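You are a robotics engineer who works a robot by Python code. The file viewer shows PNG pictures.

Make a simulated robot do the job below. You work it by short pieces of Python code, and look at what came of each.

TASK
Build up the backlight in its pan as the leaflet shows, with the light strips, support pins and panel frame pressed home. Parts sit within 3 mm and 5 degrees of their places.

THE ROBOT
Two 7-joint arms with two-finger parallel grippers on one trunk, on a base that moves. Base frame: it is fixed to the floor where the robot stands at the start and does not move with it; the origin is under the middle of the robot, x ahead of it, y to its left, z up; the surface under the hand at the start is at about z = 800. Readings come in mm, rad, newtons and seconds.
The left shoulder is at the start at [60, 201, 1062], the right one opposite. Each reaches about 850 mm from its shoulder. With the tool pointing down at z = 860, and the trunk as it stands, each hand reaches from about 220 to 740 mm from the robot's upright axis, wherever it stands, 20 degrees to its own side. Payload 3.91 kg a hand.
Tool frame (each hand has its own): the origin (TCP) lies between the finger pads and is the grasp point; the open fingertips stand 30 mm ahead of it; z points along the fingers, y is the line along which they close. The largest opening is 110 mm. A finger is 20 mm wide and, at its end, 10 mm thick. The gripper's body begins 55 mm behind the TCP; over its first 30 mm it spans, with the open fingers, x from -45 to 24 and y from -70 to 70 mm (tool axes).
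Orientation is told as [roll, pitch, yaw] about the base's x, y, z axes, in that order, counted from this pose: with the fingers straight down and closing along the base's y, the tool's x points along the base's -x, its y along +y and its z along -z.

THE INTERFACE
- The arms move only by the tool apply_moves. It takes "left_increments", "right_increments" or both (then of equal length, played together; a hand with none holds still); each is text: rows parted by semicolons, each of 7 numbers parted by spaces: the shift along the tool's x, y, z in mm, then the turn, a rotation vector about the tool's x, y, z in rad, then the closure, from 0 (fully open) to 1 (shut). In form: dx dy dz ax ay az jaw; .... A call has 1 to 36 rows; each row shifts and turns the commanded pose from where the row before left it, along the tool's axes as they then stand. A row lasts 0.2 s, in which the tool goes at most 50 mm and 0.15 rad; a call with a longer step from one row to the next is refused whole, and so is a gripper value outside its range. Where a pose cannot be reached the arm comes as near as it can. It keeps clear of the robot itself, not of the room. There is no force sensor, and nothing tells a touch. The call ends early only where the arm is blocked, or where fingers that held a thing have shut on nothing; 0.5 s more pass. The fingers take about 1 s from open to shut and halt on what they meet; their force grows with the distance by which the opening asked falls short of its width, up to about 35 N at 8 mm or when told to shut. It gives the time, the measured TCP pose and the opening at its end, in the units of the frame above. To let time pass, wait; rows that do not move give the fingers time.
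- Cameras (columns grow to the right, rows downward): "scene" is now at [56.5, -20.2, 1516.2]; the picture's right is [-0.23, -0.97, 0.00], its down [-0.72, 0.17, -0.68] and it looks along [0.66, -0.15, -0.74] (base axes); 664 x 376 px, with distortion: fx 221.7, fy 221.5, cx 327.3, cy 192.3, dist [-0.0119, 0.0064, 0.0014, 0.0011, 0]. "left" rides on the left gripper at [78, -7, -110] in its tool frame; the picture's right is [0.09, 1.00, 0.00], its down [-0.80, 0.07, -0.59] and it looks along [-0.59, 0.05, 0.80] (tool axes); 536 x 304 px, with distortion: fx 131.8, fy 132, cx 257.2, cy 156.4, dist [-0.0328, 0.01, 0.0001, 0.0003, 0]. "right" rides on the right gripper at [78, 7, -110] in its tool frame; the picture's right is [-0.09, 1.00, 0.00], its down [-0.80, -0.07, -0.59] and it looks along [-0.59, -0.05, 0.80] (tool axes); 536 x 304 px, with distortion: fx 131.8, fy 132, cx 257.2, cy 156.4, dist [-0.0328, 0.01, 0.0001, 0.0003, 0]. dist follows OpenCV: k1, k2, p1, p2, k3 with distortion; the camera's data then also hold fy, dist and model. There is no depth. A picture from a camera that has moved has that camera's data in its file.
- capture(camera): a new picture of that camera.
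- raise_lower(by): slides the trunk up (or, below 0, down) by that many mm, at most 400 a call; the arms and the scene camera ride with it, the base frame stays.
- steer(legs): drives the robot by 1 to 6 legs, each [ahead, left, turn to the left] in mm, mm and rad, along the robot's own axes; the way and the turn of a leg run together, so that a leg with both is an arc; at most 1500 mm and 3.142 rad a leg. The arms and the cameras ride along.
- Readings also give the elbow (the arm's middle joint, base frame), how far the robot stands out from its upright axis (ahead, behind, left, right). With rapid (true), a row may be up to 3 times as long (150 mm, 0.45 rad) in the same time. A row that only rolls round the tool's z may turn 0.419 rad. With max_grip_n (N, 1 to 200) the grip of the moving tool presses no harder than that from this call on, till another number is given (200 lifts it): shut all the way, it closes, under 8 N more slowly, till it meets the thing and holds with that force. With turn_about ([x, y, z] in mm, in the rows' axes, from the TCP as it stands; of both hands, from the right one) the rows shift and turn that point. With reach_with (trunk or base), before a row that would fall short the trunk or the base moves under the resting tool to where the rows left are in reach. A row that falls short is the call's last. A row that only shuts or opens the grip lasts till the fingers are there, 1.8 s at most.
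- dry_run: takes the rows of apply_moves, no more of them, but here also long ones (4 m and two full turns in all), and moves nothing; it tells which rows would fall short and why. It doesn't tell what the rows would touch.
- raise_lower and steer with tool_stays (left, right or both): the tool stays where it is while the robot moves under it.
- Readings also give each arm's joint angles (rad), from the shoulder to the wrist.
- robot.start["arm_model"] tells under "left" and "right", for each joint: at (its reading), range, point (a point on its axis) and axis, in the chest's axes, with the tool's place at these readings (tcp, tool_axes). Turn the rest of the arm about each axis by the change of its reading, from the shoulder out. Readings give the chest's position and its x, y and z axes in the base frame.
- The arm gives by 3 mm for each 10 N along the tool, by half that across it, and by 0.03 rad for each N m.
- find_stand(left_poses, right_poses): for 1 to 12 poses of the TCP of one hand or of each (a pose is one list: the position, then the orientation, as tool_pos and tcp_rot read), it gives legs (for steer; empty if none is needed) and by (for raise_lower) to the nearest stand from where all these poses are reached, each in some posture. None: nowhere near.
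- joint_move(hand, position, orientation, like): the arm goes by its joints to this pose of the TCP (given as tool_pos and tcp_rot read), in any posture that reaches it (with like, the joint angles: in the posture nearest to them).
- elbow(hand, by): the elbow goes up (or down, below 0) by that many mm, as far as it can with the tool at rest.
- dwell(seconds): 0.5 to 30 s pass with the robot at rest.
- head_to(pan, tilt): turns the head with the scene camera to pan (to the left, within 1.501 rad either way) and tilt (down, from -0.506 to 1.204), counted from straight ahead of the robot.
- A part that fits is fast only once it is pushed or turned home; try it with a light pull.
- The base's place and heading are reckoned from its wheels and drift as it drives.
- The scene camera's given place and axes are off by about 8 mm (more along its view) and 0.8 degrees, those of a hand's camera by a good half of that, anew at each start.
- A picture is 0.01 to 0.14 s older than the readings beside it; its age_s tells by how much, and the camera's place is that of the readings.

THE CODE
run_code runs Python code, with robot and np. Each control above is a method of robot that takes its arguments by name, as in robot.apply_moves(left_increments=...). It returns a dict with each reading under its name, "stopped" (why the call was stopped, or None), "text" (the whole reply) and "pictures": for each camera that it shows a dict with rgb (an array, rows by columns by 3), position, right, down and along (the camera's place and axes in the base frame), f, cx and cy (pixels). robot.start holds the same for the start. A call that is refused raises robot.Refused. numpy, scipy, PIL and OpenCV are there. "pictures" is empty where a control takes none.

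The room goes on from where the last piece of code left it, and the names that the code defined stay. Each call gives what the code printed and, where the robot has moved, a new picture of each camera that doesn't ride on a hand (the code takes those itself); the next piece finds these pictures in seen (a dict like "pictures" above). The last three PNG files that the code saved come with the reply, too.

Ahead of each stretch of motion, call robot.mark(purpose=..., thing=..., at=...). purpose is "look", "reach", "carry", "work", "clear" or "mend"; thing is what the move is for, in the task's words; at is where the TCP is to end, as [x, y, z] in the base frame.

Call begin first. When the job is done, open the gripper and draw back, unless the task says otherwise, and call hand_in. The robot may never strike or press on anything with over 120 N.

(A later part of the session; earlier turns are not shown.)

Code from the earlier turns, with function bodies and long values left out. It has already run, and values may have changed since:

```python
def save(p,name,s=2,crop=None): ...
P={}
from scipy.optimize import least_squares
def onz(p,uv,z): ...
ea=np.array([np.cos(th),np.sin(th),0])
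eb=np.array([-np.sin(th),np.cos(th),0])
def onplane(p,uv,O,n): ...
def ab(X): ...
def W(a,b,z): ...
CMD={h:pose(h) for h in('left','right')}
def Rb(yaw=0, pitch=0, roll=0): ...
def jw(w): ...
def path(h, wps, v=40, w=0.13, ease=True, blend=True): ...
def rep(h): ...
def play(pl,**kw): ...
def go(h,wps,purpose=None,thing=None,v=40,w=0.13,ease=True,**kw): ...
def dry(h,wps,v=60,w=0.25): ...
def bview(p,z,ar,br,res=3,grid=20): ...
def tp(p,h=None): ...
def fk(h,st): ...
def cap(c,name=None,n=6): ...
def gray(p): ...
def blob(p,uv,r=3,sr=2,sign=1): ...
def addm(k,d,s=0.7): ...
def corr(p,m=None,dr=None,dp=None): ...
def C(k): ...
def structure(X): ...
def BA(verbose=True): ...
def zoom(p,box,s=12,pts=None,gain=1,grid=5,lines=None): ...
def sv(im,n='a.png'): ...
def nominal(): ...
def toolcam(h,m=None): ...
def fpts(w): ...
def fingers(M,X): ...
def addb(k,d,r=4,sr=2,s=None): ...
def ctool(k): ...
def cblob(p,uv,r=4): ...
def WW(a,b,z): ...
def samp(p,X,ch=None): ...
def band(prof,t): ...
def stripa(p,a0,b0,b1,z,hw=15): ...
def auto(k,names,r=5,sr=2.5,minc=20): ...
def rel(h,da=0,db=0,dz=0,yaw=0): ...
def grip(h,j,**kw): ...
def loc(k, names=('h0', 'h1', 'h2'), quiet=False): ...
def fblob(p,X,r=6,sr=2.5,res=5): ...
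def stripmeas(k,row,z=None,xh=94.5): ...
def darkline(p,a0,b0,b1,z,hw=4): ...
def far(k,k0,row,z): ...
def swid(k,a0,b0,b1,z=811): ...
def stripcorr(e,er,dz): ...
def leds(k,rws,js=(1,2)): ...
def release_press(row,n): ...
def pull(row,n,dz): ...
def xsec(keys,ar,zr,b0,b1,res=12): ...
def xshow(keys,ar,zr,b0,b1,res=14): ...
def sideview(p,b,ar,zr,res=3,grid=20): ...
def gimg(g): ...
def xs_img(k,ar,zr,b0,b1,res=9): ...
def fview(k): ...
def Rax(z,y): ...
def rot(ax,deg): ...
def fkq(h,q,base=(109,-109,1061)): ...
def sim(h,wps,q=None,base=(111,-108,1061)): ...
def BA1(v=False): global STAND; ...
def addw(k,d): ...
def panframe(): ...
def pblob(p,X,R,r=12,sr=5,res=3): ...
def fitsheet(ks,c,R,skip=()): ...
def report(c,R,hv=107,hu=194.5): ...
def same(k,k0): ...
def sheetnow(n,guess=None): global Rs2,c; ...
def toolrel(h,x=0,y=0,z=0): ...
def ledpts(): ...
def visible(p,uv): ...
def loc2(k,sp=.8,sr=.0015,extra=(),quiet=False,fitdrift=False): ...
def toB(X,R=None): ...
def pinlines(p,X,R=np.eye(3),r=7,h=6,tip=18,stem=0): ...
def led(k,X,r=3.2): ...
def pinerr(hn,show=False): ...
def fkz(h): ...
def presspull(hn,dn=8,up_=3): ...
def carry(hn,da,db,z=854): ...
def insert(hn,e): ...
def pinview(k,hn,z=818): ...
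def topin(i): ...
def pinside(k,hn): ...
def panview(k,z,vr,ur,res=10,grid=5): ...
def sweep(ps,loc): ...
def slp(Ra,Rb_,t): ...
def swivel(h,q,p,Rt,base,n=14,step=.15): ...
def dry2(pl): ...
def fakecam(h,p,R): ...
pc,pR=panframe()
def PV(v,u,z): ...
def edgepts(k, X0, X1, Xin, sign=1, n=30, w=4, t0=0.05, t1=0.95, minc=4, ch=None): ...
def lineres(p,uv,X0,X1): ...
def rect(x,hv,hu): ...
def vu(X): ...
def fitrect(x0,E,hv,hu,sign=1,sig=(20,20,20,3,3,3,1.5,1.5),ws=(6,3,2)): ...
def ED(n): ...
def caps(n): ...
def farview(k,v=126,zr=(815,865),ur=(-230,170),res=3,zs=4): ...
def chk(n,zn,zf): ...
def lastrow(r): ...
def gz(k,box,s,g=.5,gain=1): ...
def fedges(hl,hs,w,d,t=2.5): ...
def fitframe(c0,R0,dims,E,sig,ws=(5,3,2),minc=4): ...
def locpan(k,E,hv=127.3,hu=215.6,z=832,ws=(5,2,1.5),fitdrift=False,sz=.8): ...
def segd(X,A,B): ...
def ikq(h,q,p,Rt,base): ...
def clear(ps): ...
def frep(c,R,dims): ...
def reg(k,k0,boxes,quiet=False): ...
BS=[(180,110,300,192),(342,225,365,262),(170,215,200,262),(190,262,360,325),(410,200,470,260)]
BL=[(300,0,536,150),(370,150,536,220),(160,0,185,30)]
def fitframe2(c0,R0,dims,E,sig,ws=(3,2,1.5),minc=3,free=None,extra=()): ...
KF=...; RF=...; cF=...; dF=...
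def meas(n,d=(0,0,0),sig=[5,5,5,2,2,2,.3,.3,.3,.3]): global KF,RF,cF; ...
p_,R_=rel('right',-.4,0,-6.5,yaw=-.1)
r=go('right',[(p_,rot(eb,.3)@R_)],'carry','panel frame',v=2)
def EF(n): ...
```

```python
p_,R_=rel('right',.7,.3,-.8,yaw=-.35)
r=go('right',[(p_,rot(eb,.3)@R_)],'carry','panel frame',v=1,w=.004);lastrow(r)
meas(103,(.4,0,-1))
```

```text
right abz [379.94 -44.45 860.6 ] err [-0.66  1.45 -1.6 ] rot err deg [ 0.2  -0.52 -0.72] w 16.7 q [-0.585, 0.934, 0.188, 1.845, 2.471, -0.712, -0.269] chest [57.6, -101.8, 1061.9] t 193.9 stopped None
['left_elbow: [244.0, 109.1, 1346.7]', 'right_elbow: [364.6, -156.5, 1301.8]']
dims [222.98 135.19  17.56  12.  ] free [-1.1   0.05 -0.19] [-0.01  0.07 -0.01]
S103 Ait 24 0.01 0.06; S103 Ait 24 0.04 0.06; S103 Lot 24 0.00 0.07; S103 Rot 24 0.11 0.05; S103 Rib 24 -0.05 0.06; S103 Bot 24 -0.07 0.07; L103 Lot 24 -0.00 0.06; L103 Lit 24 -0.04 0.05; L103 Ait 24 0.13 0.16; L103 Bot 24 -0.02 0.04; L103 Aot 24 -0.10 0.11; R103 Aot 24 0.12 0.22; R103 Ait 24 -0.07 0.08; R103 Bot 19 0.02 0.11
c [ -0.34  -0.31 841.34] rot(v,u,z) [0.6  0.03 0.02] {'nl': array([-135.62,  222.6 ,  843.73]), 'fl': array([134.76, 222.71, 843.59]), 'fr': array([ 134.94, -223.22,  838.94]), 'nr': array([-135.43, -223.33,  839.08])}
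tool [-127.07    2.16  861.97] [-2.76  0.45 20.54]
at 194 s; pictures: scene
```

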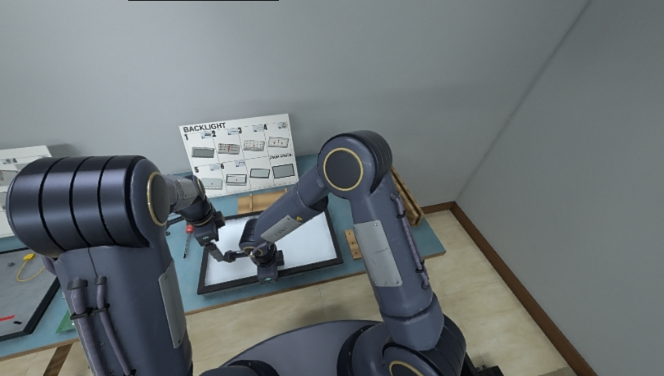

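```python
u=np.arange(200,228,.5)
for k,z in(('L94',833),('L103',843.7)):
    for v0,v1 in((-110,-50),(50,110)):
        pr=np.array([np.mean(samp(C(k),np.array([PV(v,x,z) for v in np.linspace(v0,v1,60)]))) for x in u]);g=np.gradient(pr,u)
        print(k,v0,' '.join('%.1f:%d'%(a_,b_) for a_,b_ in zip(u,pr) if a_>212 or k=='L103' and a_<208))
v=np.arange(122,140,.5)
for k,z in(('L94',833),('L103',843.7)):
    for s in(1,-1):
        pr=np.array([np.mean(samp(C(k),np.array([PV(s*x,uu,z) for uu in np.linspace(160,200,40)]))) for x in v]);print(k,s,' '.join('%.1f:%d'%(a_,b_) for a_,b_ in zip(v,pr)))
```

```text
L94 -110 212.5:226 213.0:227 213.5:228 214.0:227 214.5:222 215.0:209 215.5:189 216.0:165 216.5:148 217.0:147 217.5:156 218.0:164 218.5:161 219.0:147 219.5:129 220.0:112 220.5:101 221.0:97 221.5:96 222.0:97 222.5:99 223.0:100 223.5:101 224.0:102 224.5:103 225.0:105 225.5:106 226.0:107 226.5:109 227.0:110 227.5:111
L94 50 212.5:231 213.0:231 213.5:232 214.0:231 214.5:226 215.0:214 215.5:196 216.0:175 216.5:159 217.0:152 217.5:153 218.0:155 218.5:151 219.0:140 219.5:126 220.0:114 220.5:106 221.0:103 221.5:104 222.0:105 222.5:107 223.0:108 223.5:109 224.0:110 224.5:111 225.0:113 225.5:114 226.0:116 226.5:117 227.0:118 227.5:119
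L103 -110 200.0:176 200.5:175 201.0:174 201.5:173 202.0:172 202.5:172 203.0:172 203.5:171 204.0:163 204.5:144 205.0:114 205.5:84 206.0:63 206.5:55 207.0:54 207.5:56 212.5:59 213.0:59 213.5:59 214.0:59 214.5:59 215.0:59 215.5:60 216.0:60 216.5:60 217.0:60 217.5:60 218.0:60 218.5:60 219.0:60 219.5:61 220.0:60 220.5:59 221.0:56 221.5:53 222.0:57 222.5:70 223.0:85 223.5:94 224.0:97 224.5:98 225.0:98 225.5:98 226.0:99 226.5:101 227.0:102 227.5:104
L103 50 200.0:182 200.5:181 201.0:180 201.5:179 202.0:179 202.5:179 203.0:179 203.5:177 204.0:169 204.5:150 205.0:120 205.5:88 206.0:66 206.5:55 207.0:51 207.5:51 212.5:54 213.0:54 213.5:54 214.0:54 214.5:54 215.0:54 215.5:55 216.0:55 216.5:55 217.0:55 217.5:55 218.0:55 218.5:55 219.0:55 219.5:55 220.0:54 220.5:53 221.0:52 221.5:53 222.0:59 222.5:72 223.0:88 223.5:101 224.0:106 224.5:107 225.0:107 225.5:108 226.0:108 226.5:109 227.0:111 227.5:112
L94 1 122.0:232 122.5:233 123.0:233 123.5:233 124.0:233 124.5:231 125.0:226 125.5:218 126.0:205 126.5:189 127.0:173 127.5:157 128.0:146 128.5:140 129.0:138 129.5:139 130.0:141 130.5:141 131.0:141 131.5:139 132.0:136 132.5:133 133.0:130 133.5:129 134.0:128 134.5:127 135.0:127 135.5:128 136.0:128 136.5:128 137.0:129 137.5:129 138.0:129 138.5:129 139.0:129 139.5:130
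L94 -1 122.0:207 122.5:206 123.0:206 123.5:205 124.0:206 124.5:206 125.0:206 125.5:202 126.0:195 126.5:181 127.0:145 127.5:106 128.0:83 128.5:90 129.0:105 129.5:121 130.0:132 130.5:139 131.0:139 131.5:132 132.0:122 132.5:112 133.0:106 133.5:104 134.0:103 134.5:104 135.0:104 135.5:105 136.0:105 136.5:106 137.0:106 137.5:106 138.0:107 138.5:107 139.0:108 139.5:109
L103 1 122.0:46 122.5:46 123.0:46 123.5:46 124.0:46 124.5:46 125.0:46 125.5:47 126.0:47 126.5:47 127.0:47 127.5:47 128.0:47 128.5:47 129.0:47 129.5:46 130.0:46 130.5:45 131.0:45 131.5:45 132.0:47 132.5:51 133.0:57 133.5:67 134.0:80 134.5:94 135.0:107 135.5:119 136.0:127 136.5:131 137.0:133 137.5:133 138.0:133 138.5:132 139.0:131 139.5:131
L103 -1 122.0:44 122.5:44 123.0:44 123.5:44 124.0:44 124.5:44 125.0:44 125.5:44 126.0:44 126.5:44 127.0:44 127.5:44 128.0:44 128.5:44 129.0:44 129.5:44 130.0:44 130.5:44 131.0:44 131.5:44 132.0:43 132.5:43 133.0:43 133.5:42 134.0:43 134.5:48 135.0:57 135.5:72 136.0:88 136.5:100 137.0:106 137.5:108 138.0:108 138.5:107 139.0:107 139.5:107
at 194 s; pictures: none, as the robot has not moved
```

```python
def ingrip(ks):
    for k in ks:
        pt,Rt=ctool(k);uv=edgepts(k,pt+Rt@[-170,262,21],pt+Rt@[60,262,21],pt+Rt@[0,240,21],-1,8,2,minc=3)
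        print(k,np.array([(Rt.T@(onplane(C(k),q,pt+Rt@[0,262,0],Rt[:,1])-pt))[2] for q in uv]),'tool roll/pitch',np.degrees(ab(Rt[:,2]))[[1,0]])
ingrip(['R%d'%i for i in range(98,104)])
sv(np.vstack([gz(k,(190,255,350,305),8,.8,2) for k in('S101','S102','S103')]),'b.png')
```

```text
R98 [24.35 24.19 24.  ] tool roll/pitch [-0.37  0.29]
R99 [24.34 24.17 23.99 23.79 23.45 22.98] tool roll/pitch [0.2  0.97]
R100 [24.31 24.15 24.   23.38] tool roll/pitch [0.21 1.02]
R101 [24.34 24.16 24.  ] tool roll/pitch [0.01 1.35]
R102 [24.34 24.16 24.   23.79 22.29] tool roll/pitch [0.68 1.15]
R103 [24.25 24.05 23.84 23.67 22.69] tool roll/pitch [0.66 0.82]
at 194 s; pictures: b.png
```

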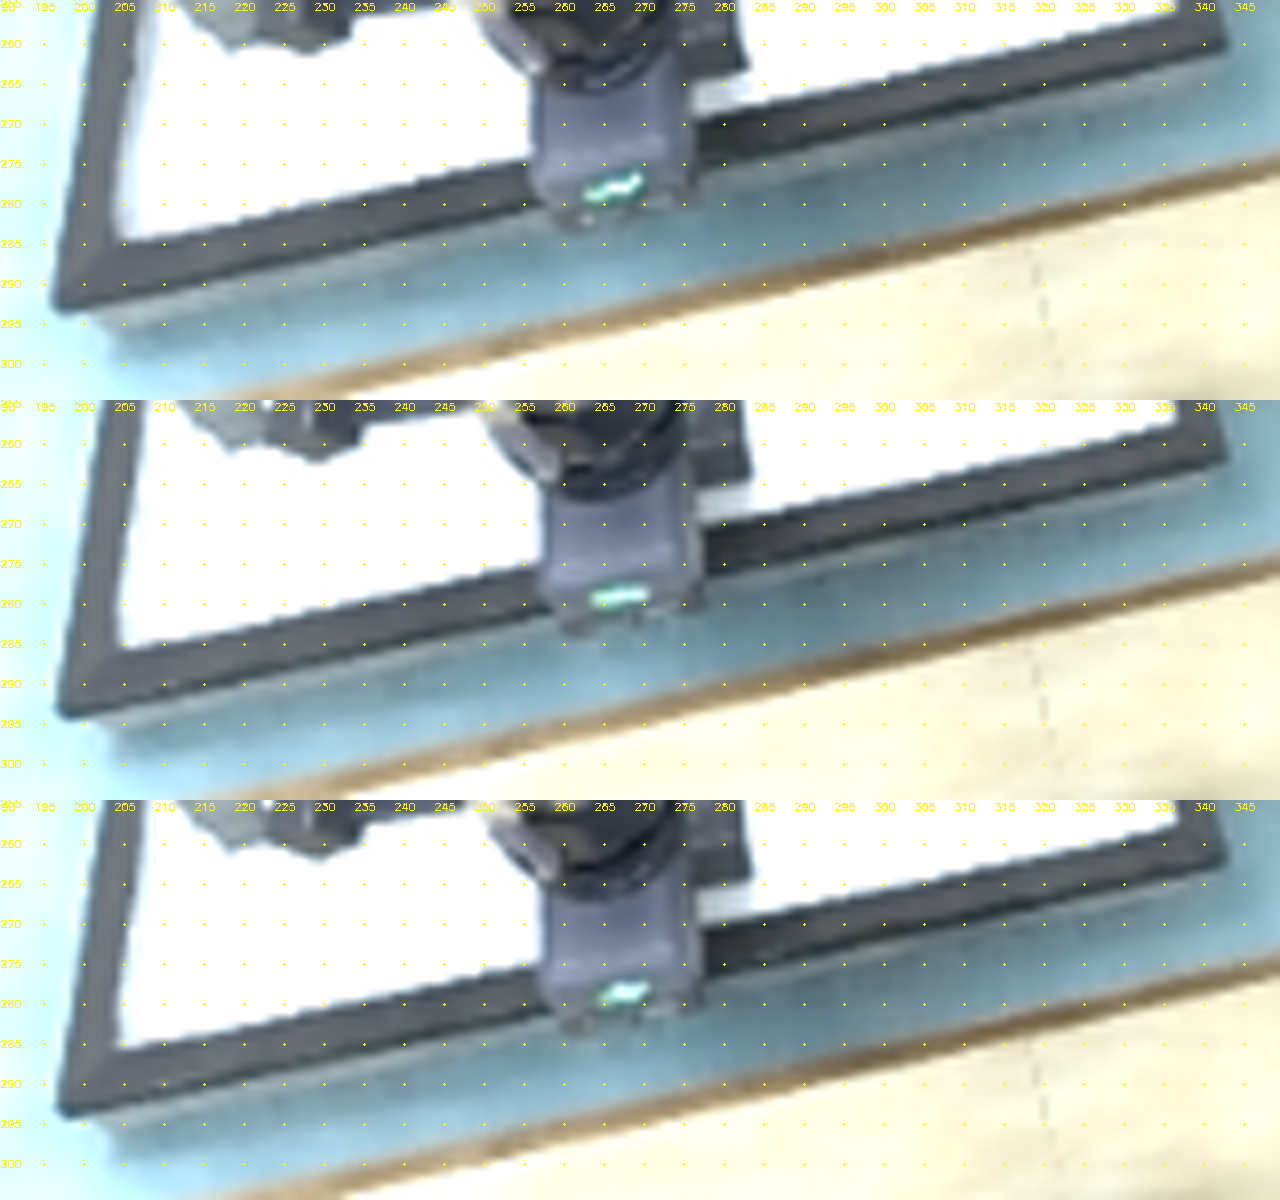

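```python
p0_,R_=CMD['right'];Q=rot(ea,-.75)@rot(eb,.7);tip=p0_+R_@[0,0,30]
r=go('right',[(tip+W(.5,0,0)-Q@R_@[0,0,30],Q@R_)],'carry','panel frame',v=1,w=.007);lastrow(r)
meas(104,(.4,0,-1));ingrip(['R103','R104'])
```

```text
right abz [380.67 -44.44 861.4 ] err [-0.8   1.07 -0.8 ] rot err deg [ 0.32 -0.42 -0.6 ] w 16.7 q [-0.578, 0.941, 0.197, 1.827, 2.482, -0.738, -0.284] chest [57.7, -101.8, 1061.9] t 194.9 stopped None
['left_elbow: [244.0, 109.1, 1346.7]', 'right_elbow: [370.3, -154.3, 1297.5]']
dims [222.98 135.18  17.56  12.  ] free [-0.82  0.04 -0.25] [-0.01  0.08 -0.02]
S104 Ait 24 0.04 0.05; S104 Ait 24 0.01 0.06; S104 Lot 24 -0.00 0.07; S104 Rot 24 0.09 0.07; S104 Rib 24 -0.07 0.06; S104 Bot 24 -0.04 0.07; L104 Lot 24 0.01 0.07; L104 Lit 24 -0.04 0.05; L104 Ait 24 0.09 0.15; L104 Bot 24 -0.04 0.04; L104 Aot 24 -0.10 0.10; R104 Aot 24 0.10 0.22; R104 Ait 24 -0.07 0.09; R104 Bot 19 0.03 0.12
c [  0.13   0.02 841.05] rot(v,u,z) [0.52 0.3  0.15] {'nl': array([-135.63,  222.63,  843.78]), 'fl': array([134.73, 223.35, 842.36]), 'fr': array([ 135.89, -222.59,  838.32]), 'nr': array([-134.47, -223.3 ,  839.74])}
tool [-126.29    2.24  862.46] [-2.53  0.43 20.75]
R103 [24.25 24.05 23.84 23.67 22.69] tool roll/pitch [0.66 0.82]
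R104 [23.76 23.49 23.08 22.79 19.78 21.95] tool roll/pitch [-0.05  0.  ]
at 195 s; pictures: scene
```

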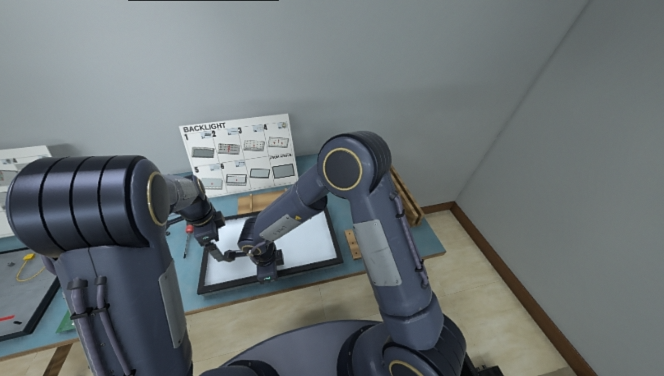

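```python
r=go('right',[rel('right',0,1.3,0,yaw=-.12)],'carry','panel frame',v=.7,w=.007);lastrow(r)
meas(105,(0,.8,-1));ingrip(['R104','R105'])
```

```text
right abz [380.36 -44.05 861.  ] err [-1.11  0.16 -1.2 ] rot err deg [-0.43 -0.53 -0.7 ] w 16.7 q [-0.586, 0.948, 0.194, 1.819, 2.482, -0.75, -0.276] chest [57.6, -102.0, 1062.0] t 195.7 stopped None
['left_elbow: [244.0, 109.1, 1346.7]', 'right_elbow: [366.8, -150.9, 1299.2]']
dims [223.02 135.17  17.58  12.  ] free [-1.51  0.06 -0.41] [ 0.    0.14 -0.02]
S105 Ait 24 0.05 0.05; S105 Ait 24 0.01 0.06; S105 Lot 24 -0.00 0.07; S105 Rot 24 0.11 0.05; S105 Rib 24 -0.08 0.06; S105 Bot 24 -0.07 0.07; L105 Lot 24 -0.01 0.07; L105 Lit 24 -0.02 0.05; L105 Ait 24 0.14 0.04; L105 Bot 24 -0.02 0.03; L105 Aot 24 -0.12 0.11; R105 Aot 24 0.13 0.23; R105 Ait 24 -0.06 0.08; R105 Bot 19 0.05 0.08
c [  0.08  -0.04 840.56] rot(v,u,z) [-0.25  0.16  0.05] {'nl': array([-135.29,  222.86,  839.95]), 'fl': array([135.05, 223.1 , 839.21]), 'fr': array([ 135.45, -222.94,  841.17]), 'nr': array([-134.89, -223.18,  841.9 ])}
tool [-126.35    3.07  861.67] [-2.89  0.4  20.82]
R104 [23.76 23.49 23.08 22.79 19.78 21.95] tool roll/pitch [-0.05  0.  ]
R105 [23.78 23.46 23.07 22.79 21.65 21.95] tool roll/pitch [-0.91  0.12]
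at 196 s; pictures: scene
```

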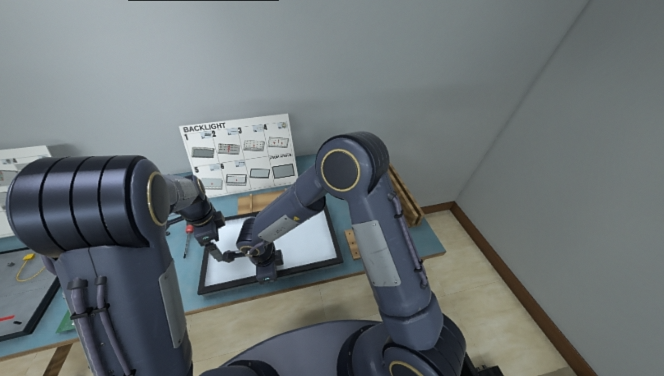

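```python
robot.mark(purpose='carry',thing='panel frame',at=[float(x) for x in CMD['right'][0]])
r=grip('right',jw(25))
meas(106,(0,0,-4))
sv(np.vstack([gz(k,(190,255,350,305),8,.8,2) for k in('S105','S106')]),'b.png');save(P['R106'],'r.png',2);sv(panview('L106',cF[2],(-160,160),(100,240),4,10),'a.png')
```

```text
right abz [379.19 -43.01 862.2 ] err [-2.28  1.2   0.  ] rot err deg [-0.14 -0.36 -0.65] w 24.8 q [-0.583, 0.946, 0.197, 1.82, 2.482, -0.749, -0.278] chest [57.4, -102.1, 1061.9] t 196.5 stopped None
dims [223.02 135.18  17.53  12.  ] free [-0.58  0.01 -0.28] [-0.01  0.08 -0.04]
S106 Ait 24 0.03 0.05; S106 Ait 24 0.02 0.05; S106 Lot 24 0.04 0.07; S106 Rot 24 0.07 0.07; S106 Rib 24 -0.05 0.06; S106 Bot 24 -0.06 0.06; L106 Lot 24 -0.02 0.08; L106 Lit 24 -0.03 0.06; L106 Ait 24 0.05 0.19; L106 Bot 24 -0.03 0.03; L106 Aot 24 -0.11 0.09; R106 Aot 24 0.09 0.08; R106 Ait 24 -0.07 0.08; R106 Bot 19 0.03 0.12
c [ -0.26   0.31 837.96] rot(v,u,z) [-0.06  0.01  0.01] {'nl': array([-135.47,  223.31,  837.76]), 'fl': array([134.89, 223.35, 837.7 ]), 'fr': array([ 134.95, -222.7 ,  838.17]), 'nr': array([-135.41, -222.73,  838.23])}
tool [-126.91    3.58  861.93] [-3.05  0.67 23.97]
at 197 s; pictures: scene, b.png, r.png, a.png
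```

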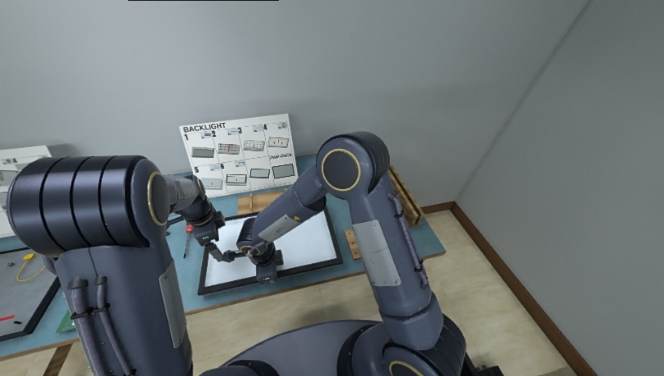

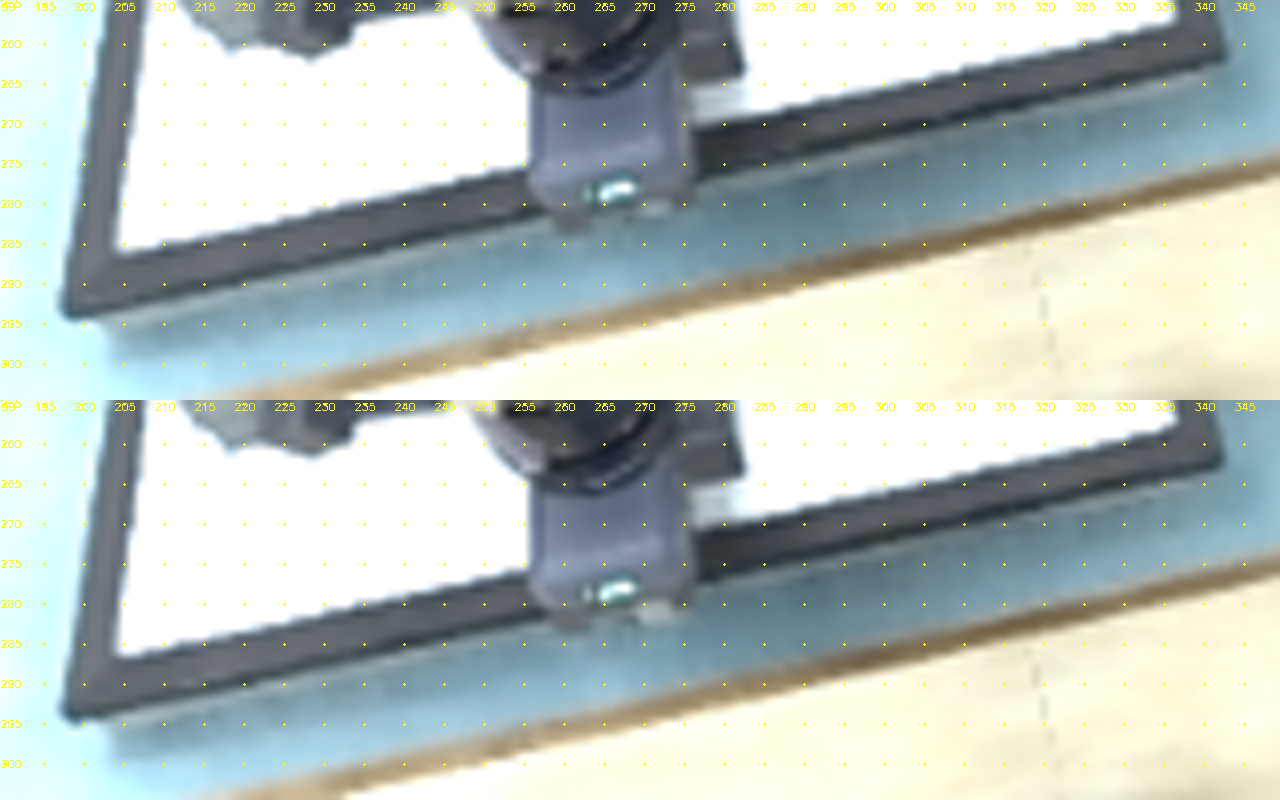

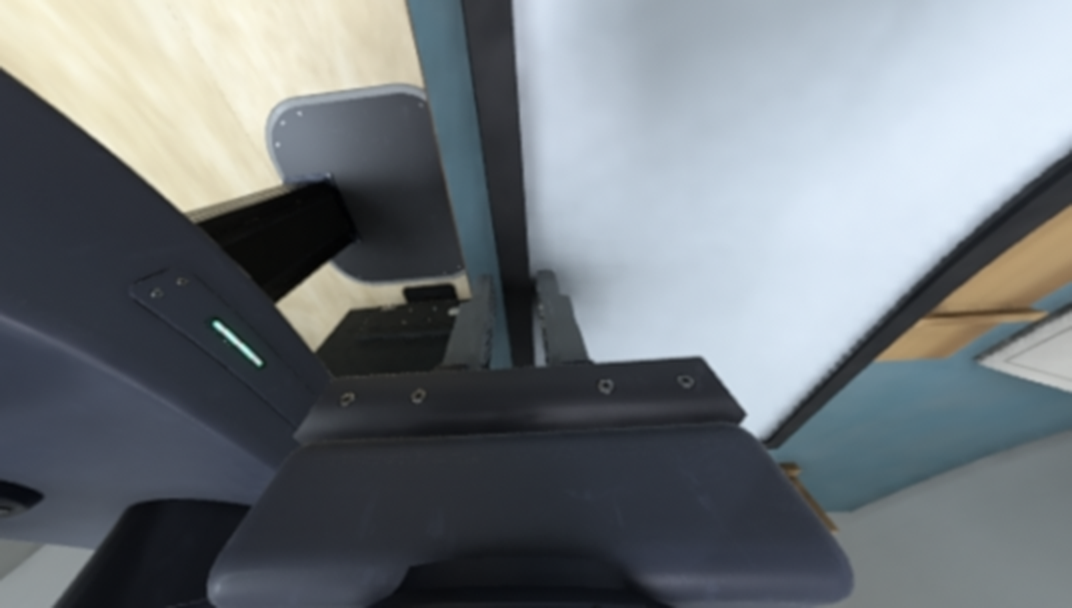

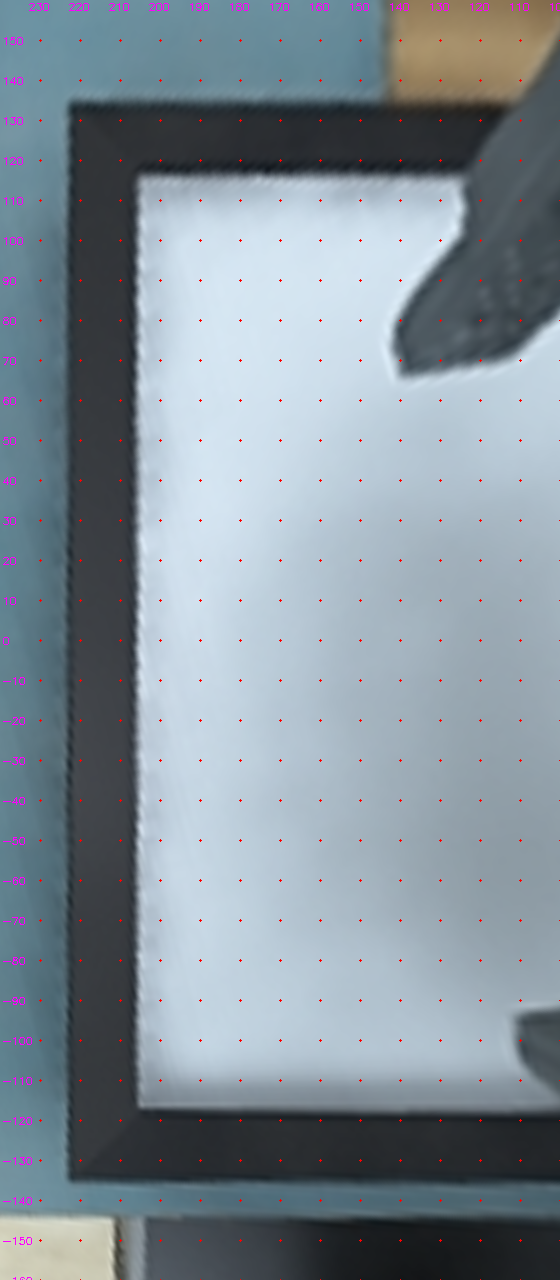

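```python
pN=CMD['right'][0].copy();RN=toB(pc,Rb(-90+.7))[1]
def atz(p,z): return np.r_[p[:2],z]
robot.mark(purpose='work',thing='panel frame',at=[float(x) for x in atz(pN,866)])
ps=path('right',[(atz(pN+W(1,0,0),876),RN)],v=7);ps+=[(ps[-1][0],RN,1.0)]
ps+=[(atz(pN+W(1,0,0),z),RN,1.0) for z in(872,868,865,862,859,856.5,854.5,854.5)]
r=play({'right':ps});lastrow(r)
meas(107,(0,0,-1))
```

```text
right abz [379.54 -42.07 866.  ] err [-2.92  2.14 11.5 ] rot err deg [-0.23 -0.8  -0.68] w 0.0 q [-0.579, 0.935, 0.204, 1.824, 2.47, -0.749, -0.269] chest [56.4, -102.1, 1060.5] t 199.8 stopped None
['left_elbow: [242.2, 108.4, 1345.4]', 'right_elbow: [368.6, -154.6, 1301.4]']
dims [223.1  135.2   17.49  12.  ] free [-1.52  0.07 -0.24] [-0.02  0.07 -0.01]
S107 Ait 24 0.01 0.05; S107 Ait 24 0.02 0.06; S107 Lot 24 -0.01 0.07; S107 Rot 24 0.07 0.09; S107 Rib 24 -0.08 0.05; S107 Bot 24 -0.05 0.06; L107 Lot 24 0.02 0.09; L107 Lit 24 -0.01 0.05; L107 Ait 24 0.02 0.16; L107 Bot 24 -0.01 0.05; L107 Aot 24 -0.12 0.11; R107 Aot 20 0.11 0.32; R107 Ait 24 -0.07 0.07; R107 Bot 20 0.00 0.14
c [ -0.17   0.74 837.44] rot(v,u,z) [-0.21 -0.27 -0.06] {'nl': array([-135.15,  223.98,  835.96]), 'fl': array([135.25, 223.71, 837.26]), 'fr': array([ 134.8 , -222.49,  838.92]), 'nr': array([-135.6 , -222.22,  837.62])}
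tool [-126.11    1.86  866.58] [-0.9  -0.42 29.74]
at 200 s; pictures: scene
```

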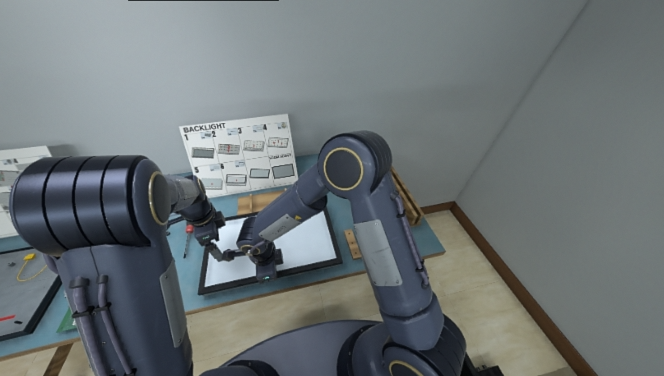

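```python
ptl,Rtl=ctool('L107');print(vu(ptl),ab(CMD['left'][0]))
pF=CMD['left'][0]+(PV(126.4,0,884)-ptl);RL2=toB(pc,Rb(-90+.5))[1]
d=dry('left',[(pF,RL2,1.)])
if 'every row' in d['text']:
    r=go('left',[(pF,RL2,1.)],'reach','panel frame',v=35);lastrow(r)
    caps(108);ptl,Rtl=ctool('L108');print(vu(ptl))
    save(P['L108'],'l.png',2);save(P['R108'],'r.png',2);sv(panview('L108',838,(-160,170),(-60,110),4,10),'a.png')
```

```text
[-19.22 146.39 934.32] [490. 108. 940.]
4 every row is in reach
left abz [631.73 -44.42 885.1 ] err [-4.31 -6.45 -4.58] rot err deg [ 0.46  0.17 -0.19] w 0.0 q [-0.559, 1.196, -0.703, 1.072, 0.339, 1.094, -1.515] chest [57.0, -103.6, 1060.4] t 202.0 stopped None
['left_elbow: [347.8, 62.4, 1232.2]', 'right_elbow: [368.8, -157.9, 1301.5]']
[126.9    4.77 885.78]
at 202 s; pictures: scene, l.png, r.png, a.png
```

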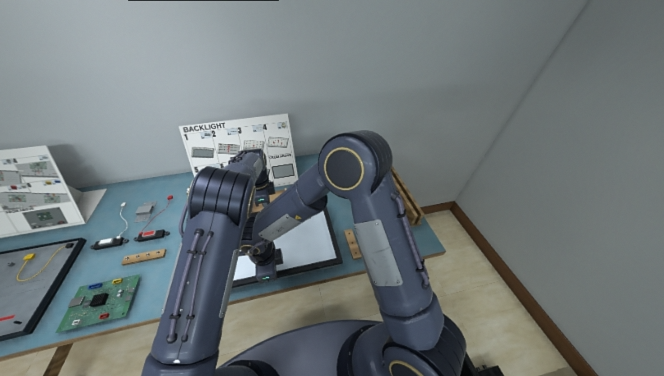

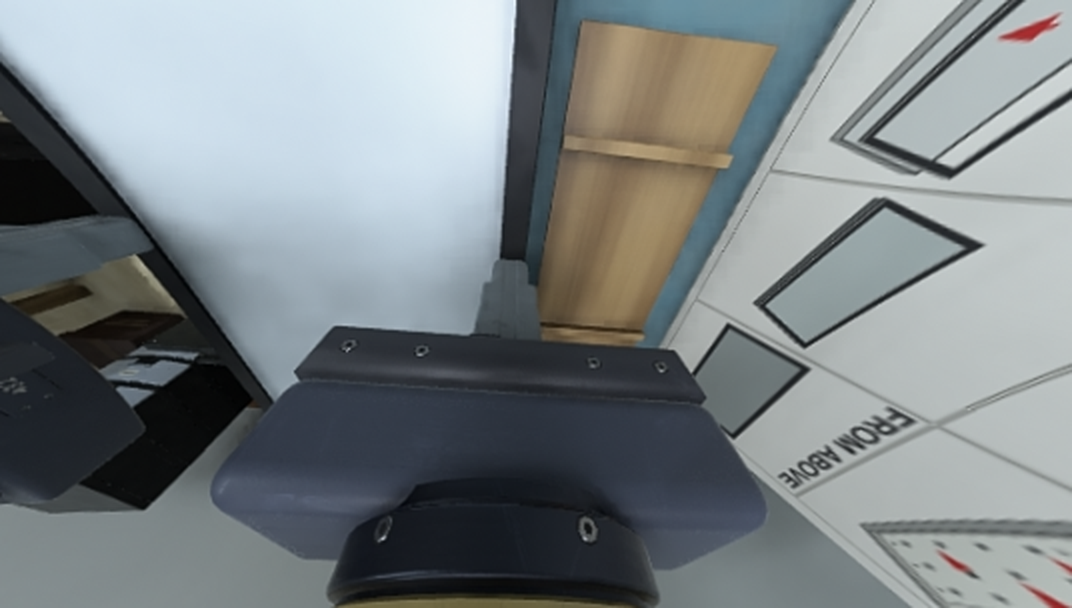

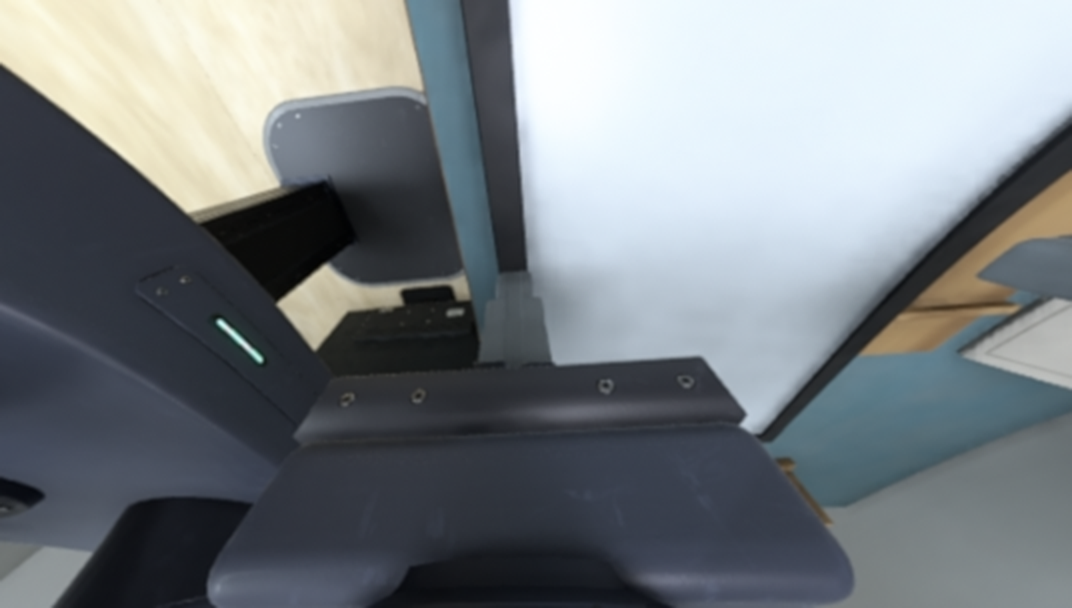

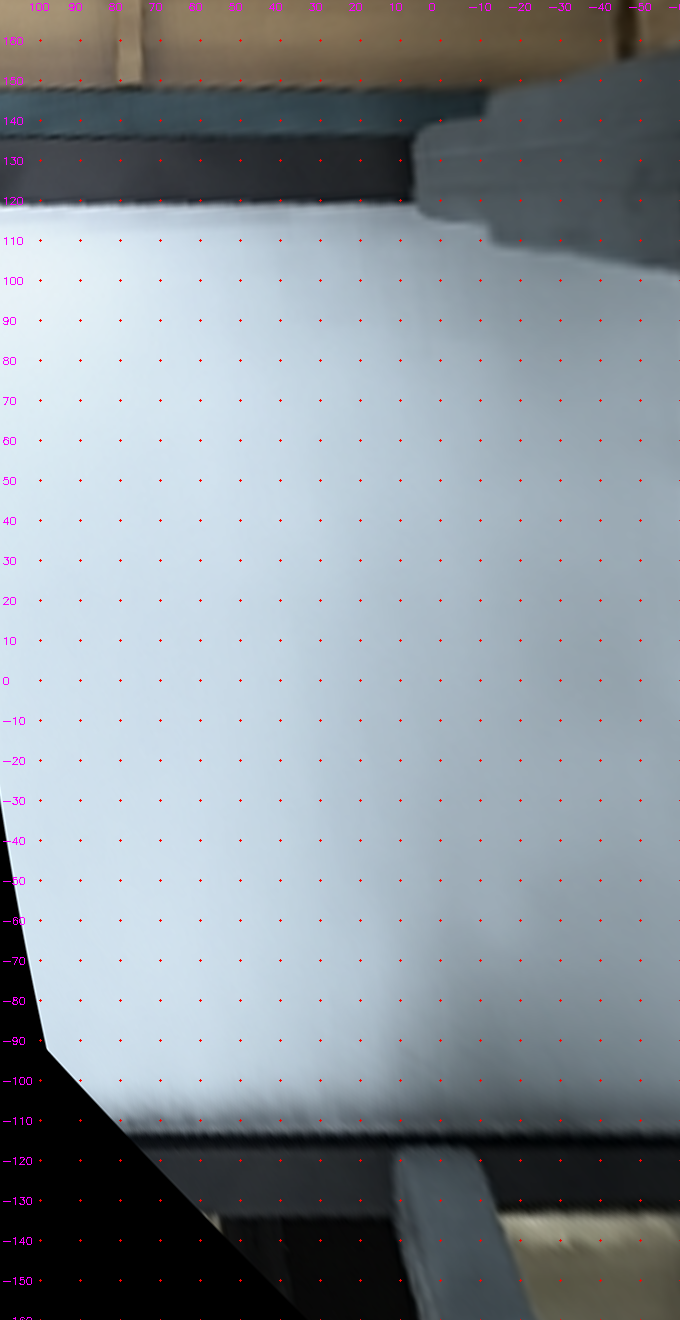

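```python
pF=CMD['left'][0]+W(.5,-3,0)
robot.mark(purpose='work',thing='panel frame',at=[float(x) for x in atz(pF,866)])
r=play({'left':[(atz(pF,z),RL2,1.0) for z in(883,877,873,870,867,864,861.5,859.5,859.5)]});lastrow(r);rep('right')
caps(109)
def sheights(k):
    out={}
    for n,A,B,I in(('near-r',(-117.6,-195),(-117.6,-50),(-125,-100)),('right-in',(-110,-205.5),(60,-205.5),(0,-214)),('near-out',(-135.2,-215),(-135.2,-50),(-125,-100)),('near-l',(-117.6,60),(-117.6,195),(-125,100))):
        z=826.5 if n=='near-out' else 837.5
        uv=edgepts(k,PV(*A,z),PV(*B,z),PV(*I,z),-1,30,1.5)
        if n=='right-in': out[n]=np.median([vu(x)[1] for x in onz(C(k),uv,836)]);continue
        Z=np.array([vu(onplane(C(k),q,PV(*A,z),pR[:,0])) for q in uv]);f=np.polyfit(Z[:,1],Z[:,2],1);out[n]=np.polyval(f,[A[1],B[1]])
    print(k,out)
BS2=[(270,110,300,185),(342,225,365,262),(230,285,360,325),(410,200,470,260)]
for k in('S106','S107','S108','S109'): reg(k,'S94',BS2,True);sheights(k)
BR=[(485,160,536,215),(440,180,480,230),(130,30,232,150)]
for k in('R107','R108','R109'):
    if k!='R107':reg(k,'R107',BR)
    uv=edgepts(k,PV(135.2,-200,837.5),PV(135.2,50,837.5),PV(125,0,837.5),-1,8,2,minc=3);print(k,np.array([vu(onplane(C(k),q,PV(135.2,0,0),pR[:,0]))[2] for q in uv]))
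save(P['L109'],'l.png',2);save(P['R109'],'r.png',2)
```

```text
left abz [632.62 -49.21 866.4 ] err [-3.92 -8.25  6.9 ] rot err deg [ 0.34 -0.17 -0.25] w 0.0 q [-0.545, 1.234, -0.684, 1.054, 0.339, 1.066, -1.504] chest [55.9, -104.6, 1060.2] t 203.9 stopped None
['left_elbow: [359.0, 64.8, 1222.9]', 'right_elbow: [365.8, -154.8, 1299.8]']
right abz [379.76 -42.02 866.2 ] err [-2.7   2.19 11.7 ] rot err deg [-0.12 -0.8  -0.85] w 0.0 q [-0.574, 0.937, 0.206, 1.819, 2.473, -0.752, -0.276] chest [55.9, -104.6, 1060.2] t 203.9 stopped None
S106 {'near-r': array([837.45, 837.83]), 'right-in': np.float64(-205.42617777620583), 'near-out': array([826.67, 826.06]), 'near-l': array([837.26, 837.54])}
S107 {'near-r': array([837.67, 838.01]), 'right-in': np.float64(-205.12040080018417), 'near-out': array([826.66, 826.71]), 'near-l': array([837.24, 837.68])}
S108 {'near-r': array([838.36, 838.59]), 'right-in': np.float64(-205.0809872783356), 'near-out': array([827.24, 827.39]), 'near-l': array([838.63, 835.87])}
S109 {'near-r': array([838.71, 839.3 ]), 'right-in': np.float64(-205.0143232406944), 'near-out': array([827.75, 828.11]), 'near-l': array([841.52, 829.32])}
R107 [838.   838.01 838.1  838.15 838.25 838.37 838.57]
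reg R108 57 shift [0.1  0.04] rms 0.12 [-0.   -0.45  0.29] [ 0.17 -0.01  0.02]
R108 [835.99 836.28 836.44 836.69 837.01 837.31 837.53]
reg R109 55 shift [0.14 0.23] rms 0.11 [-0.2  -1.03  0.54] [ 0.44 -0.09 -0.  ]
R109 [835.27 835.68 836.06 836.27 836.77 837.1  835.59]
at 204 s; pictures: scene, l.png, r.png
```

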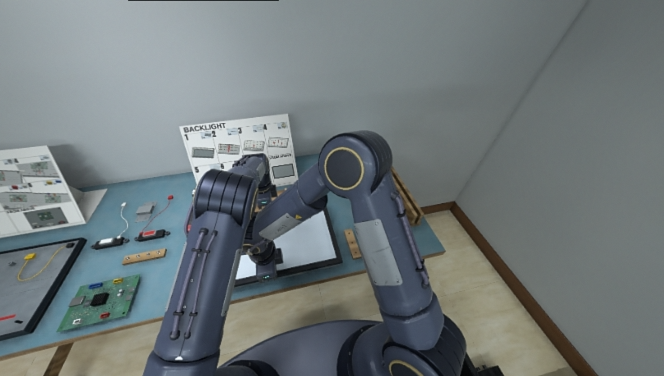

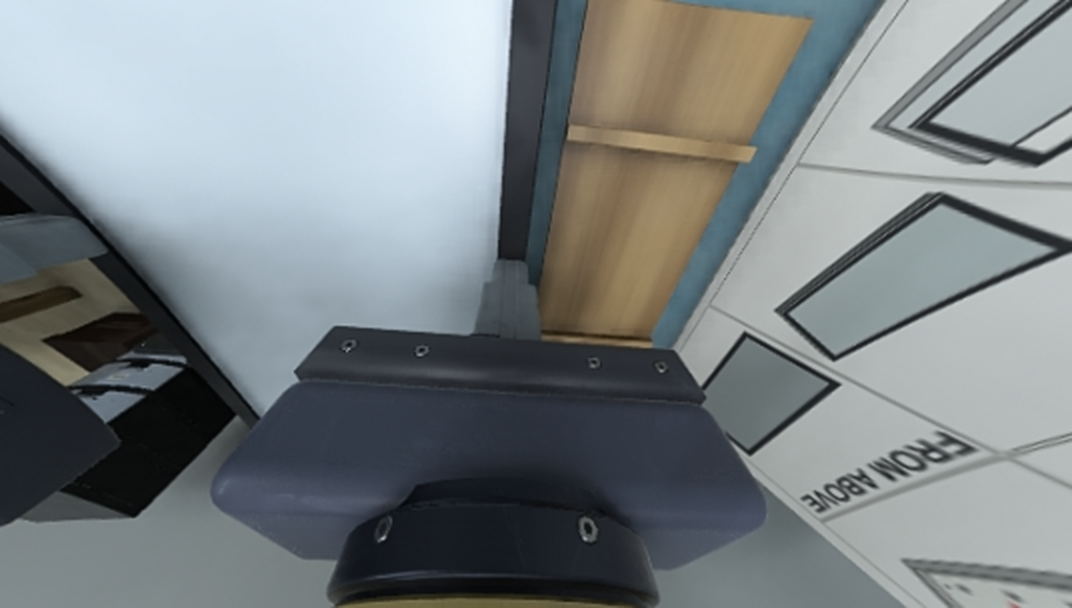

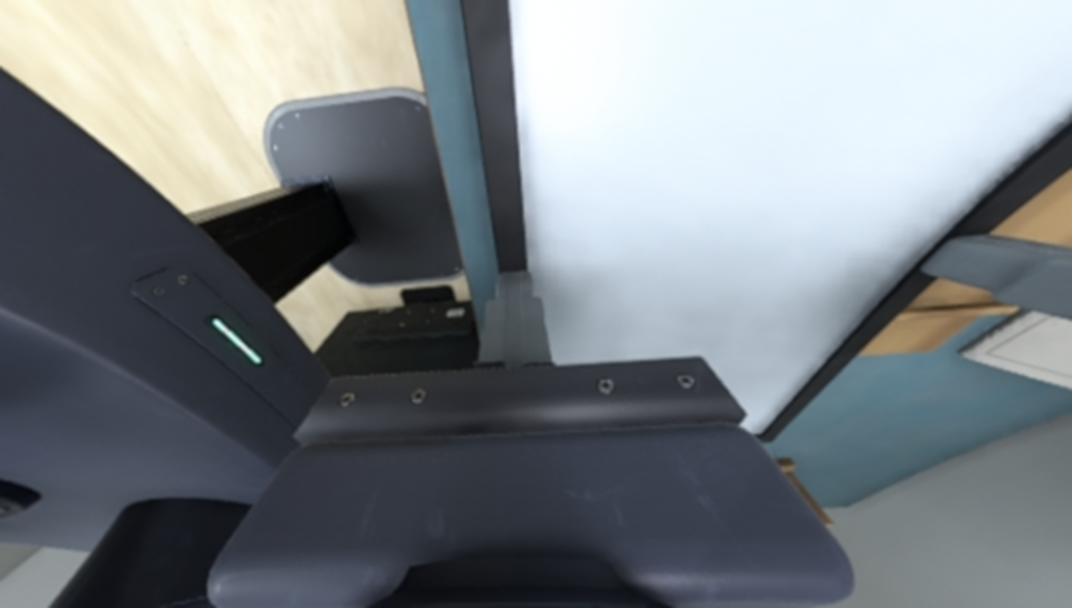

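```python
def linev(k,v,u0,u1,z,vin,sign=-1,w=2,ch=None,minc=3,n=40):
    uv=edgepts(k,PV(v,u0,z),PV(v,u1,z),PV(vin,(u0+u1)/2,z),sign,n,w,0,1,minc,ch)
    if len(uv)<4: return np.full(2,np.nan)
    Z=np.array([vu(x) for x in onz(C(k),uv,z)]);so=least_squares(lambda x:x[0]+(x[1]-x[0])*(Z[:,1]-u0)/(u1-u0)-Z[:,0],[v,v],loss='soft_l1',f_scale=.5);return so.x
for n in(94,103,105,106,107,108,109):
    k='S%d'%n;b=linev(k,-162,-220,-50,800,-150,1,3,[-1,0,1])
    print(k,'bench',b,'in',(linev(k,-117.6,-195,-50,837.5,-125)-b).mean().round(2),'out',(linev(k,-135.2,-210,-50,826.5,-125)-b).mean().round(2))
for n in(105,106,107,108,109):
    k='R%d'%n;print(k,'far out R',linev(k,135.2,-200,-130,837.5,125),'far out L',linev(k,135.2,30,62,837.5,125),'far in',linev(k,113,-200,-30,837.5,125),'leaflet',linev(k,278,-125,-100,801,300,1,4),'bench',linev(k,-162,0,100,800,-150,1,3,[-1,0,1]))
for n in(94,105,106,107):
    k='L%d'%n;print(k,'near out',linev(k,-135.2,140,215,837.5,-125),'near in',linev(k,-117.6,130,200,837.5,-125),'far out',linev(k,135.2,150,215,837.5,125),'bench',linev(k,-162,150,250,800,-150,1,3,[-1,0,1]),'leaflet',linev(k,278,100,270,801,300,1,4))
```

```text
S94 bench [-162.44 -162.88] in 36.15 out 20.65
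S103 bench [-162.51 -163.18] in 46.26 out 28.29
S105 bench [-162.56 -163.18] in 47.31 out 29.32
S106 bench [-162.73 -163.15] in 45.41 out 27.68
S107 bench [-161.98 -162.57] in 44.85 out 27.15
S108 bench [-161.91 -162.45] in 45.03 out 27.32
S109 bench [-161.89 -162.3 ] in 45.2 out 27.51
R105 far out R [141.84 141.2 ] far out L [nan nan] far in [111.33 111.2 ] leaflet [264.58 265.8 ] bench [-162.04 -162.09]
R106 far out R [135.09 135.6 ] far out L [nan nan] far in [111.39 110.12] leaflet [264.7 266. ] bench [-162.32 -162.27]
R107 far out R [136.08 136.28] far out L [137.54 137.64] far in [113.71 110.27] leaflet [263.07 265.9 ] bench [-162.23 -162.2 ]
R108 far out R [132.46 133.29] far out L [135.62 135.57] far in [112.3  113.89] leaflet [nan nan] bench [-162.35 -162.45]
R109 far out R [130.88 132.52] far out L [135.74 135.76] far in [110.98 113.37] leaflet [nan nan] bench [-162.29 -162.39]
L94 near out [-135.95 -132.31] near in [-117.92 -118.86] far out [148.77 115.97] bench [-162.37 -162.45] leaflet [291.31 290.02]
L105 near out [-136.81 -136.69] near in [-118.44 -118.33] far out [136.56 136.53] bench [-162.38 -162.61] leaflet [291.71 290.25]
L106 near out [-135.86 -135.76] near in [-118.32 -117.11] far out [134.98 135.13] bench [-162.49 -162.63] leaflet [292.47 289.26]
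L107 near out [-135.04 -134.56] near in [-117.57 -116.39] far out [135.05 135.24] bench [-162.08 -162.2 ] leaflet [292.71 289.03]
at 204 s; pictures: none, as the robot has not moved
```

```python
for k in('R108','R109'): same(k,'R107')
for n in(106,107,108,109):
    k='R%d'%n;print(k,'far out R',linev(k,135.2,-215,-130,837.5,125),'far out L',linev(k,135.2,30,62,837.5,125),'leaflet',linev(k,290,-115,-70,801,310,1,6),'bench',linev(k,-162,0,100,800,-150,1,3,[-1,0,1]),'near',linev(k,-117.6,20,100,836.5,-125))
def dif(a,b,box,s=4,g=4):
    A=gray(P[a]);B=gray(P[b]);d=128+g*(B*np.median(A/np.maximum(B,1))-A);return zoom({'f32':np.repeat(d[...,None],3,2).astype(np.float32)},box,s,grid=0)
sv(np.hstack([dif('R107','R108',(370,50,536,250)),dif('R108','R109',(370,50,536,250))]),'a.png')
sv(np.hstack([gz(k,(0,30,150,220),5,.8,1.5) for k in('L108','L109')]),'b.png')
```

```text
R106 far out R [135.   135.59] far out L [nan nan] leaflet [298.36 297.49] bench [-162.32 -162.27] near [-118.05 -117.89]
R107 far out R [136.08 136.26] far out L [137.54 137.64] leaflet [297.75 297.52] bench [-162.23 -162.2 ] near [-117.96 -117.83]
R108 far out R [133.79 133.59] far out L [135.32 135.08] leaflet [297.49 298.41] bench [-162.39 -162.38] near [-117.96 -117.85]
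R109 far out R [133.29 133.72] far out L [134.78 134.32] leaflet [297.66 299.34] bench [-162.39 -162.32] near [-117.96 -117.86]
at 204 s; pictures: a.png, b.png
```

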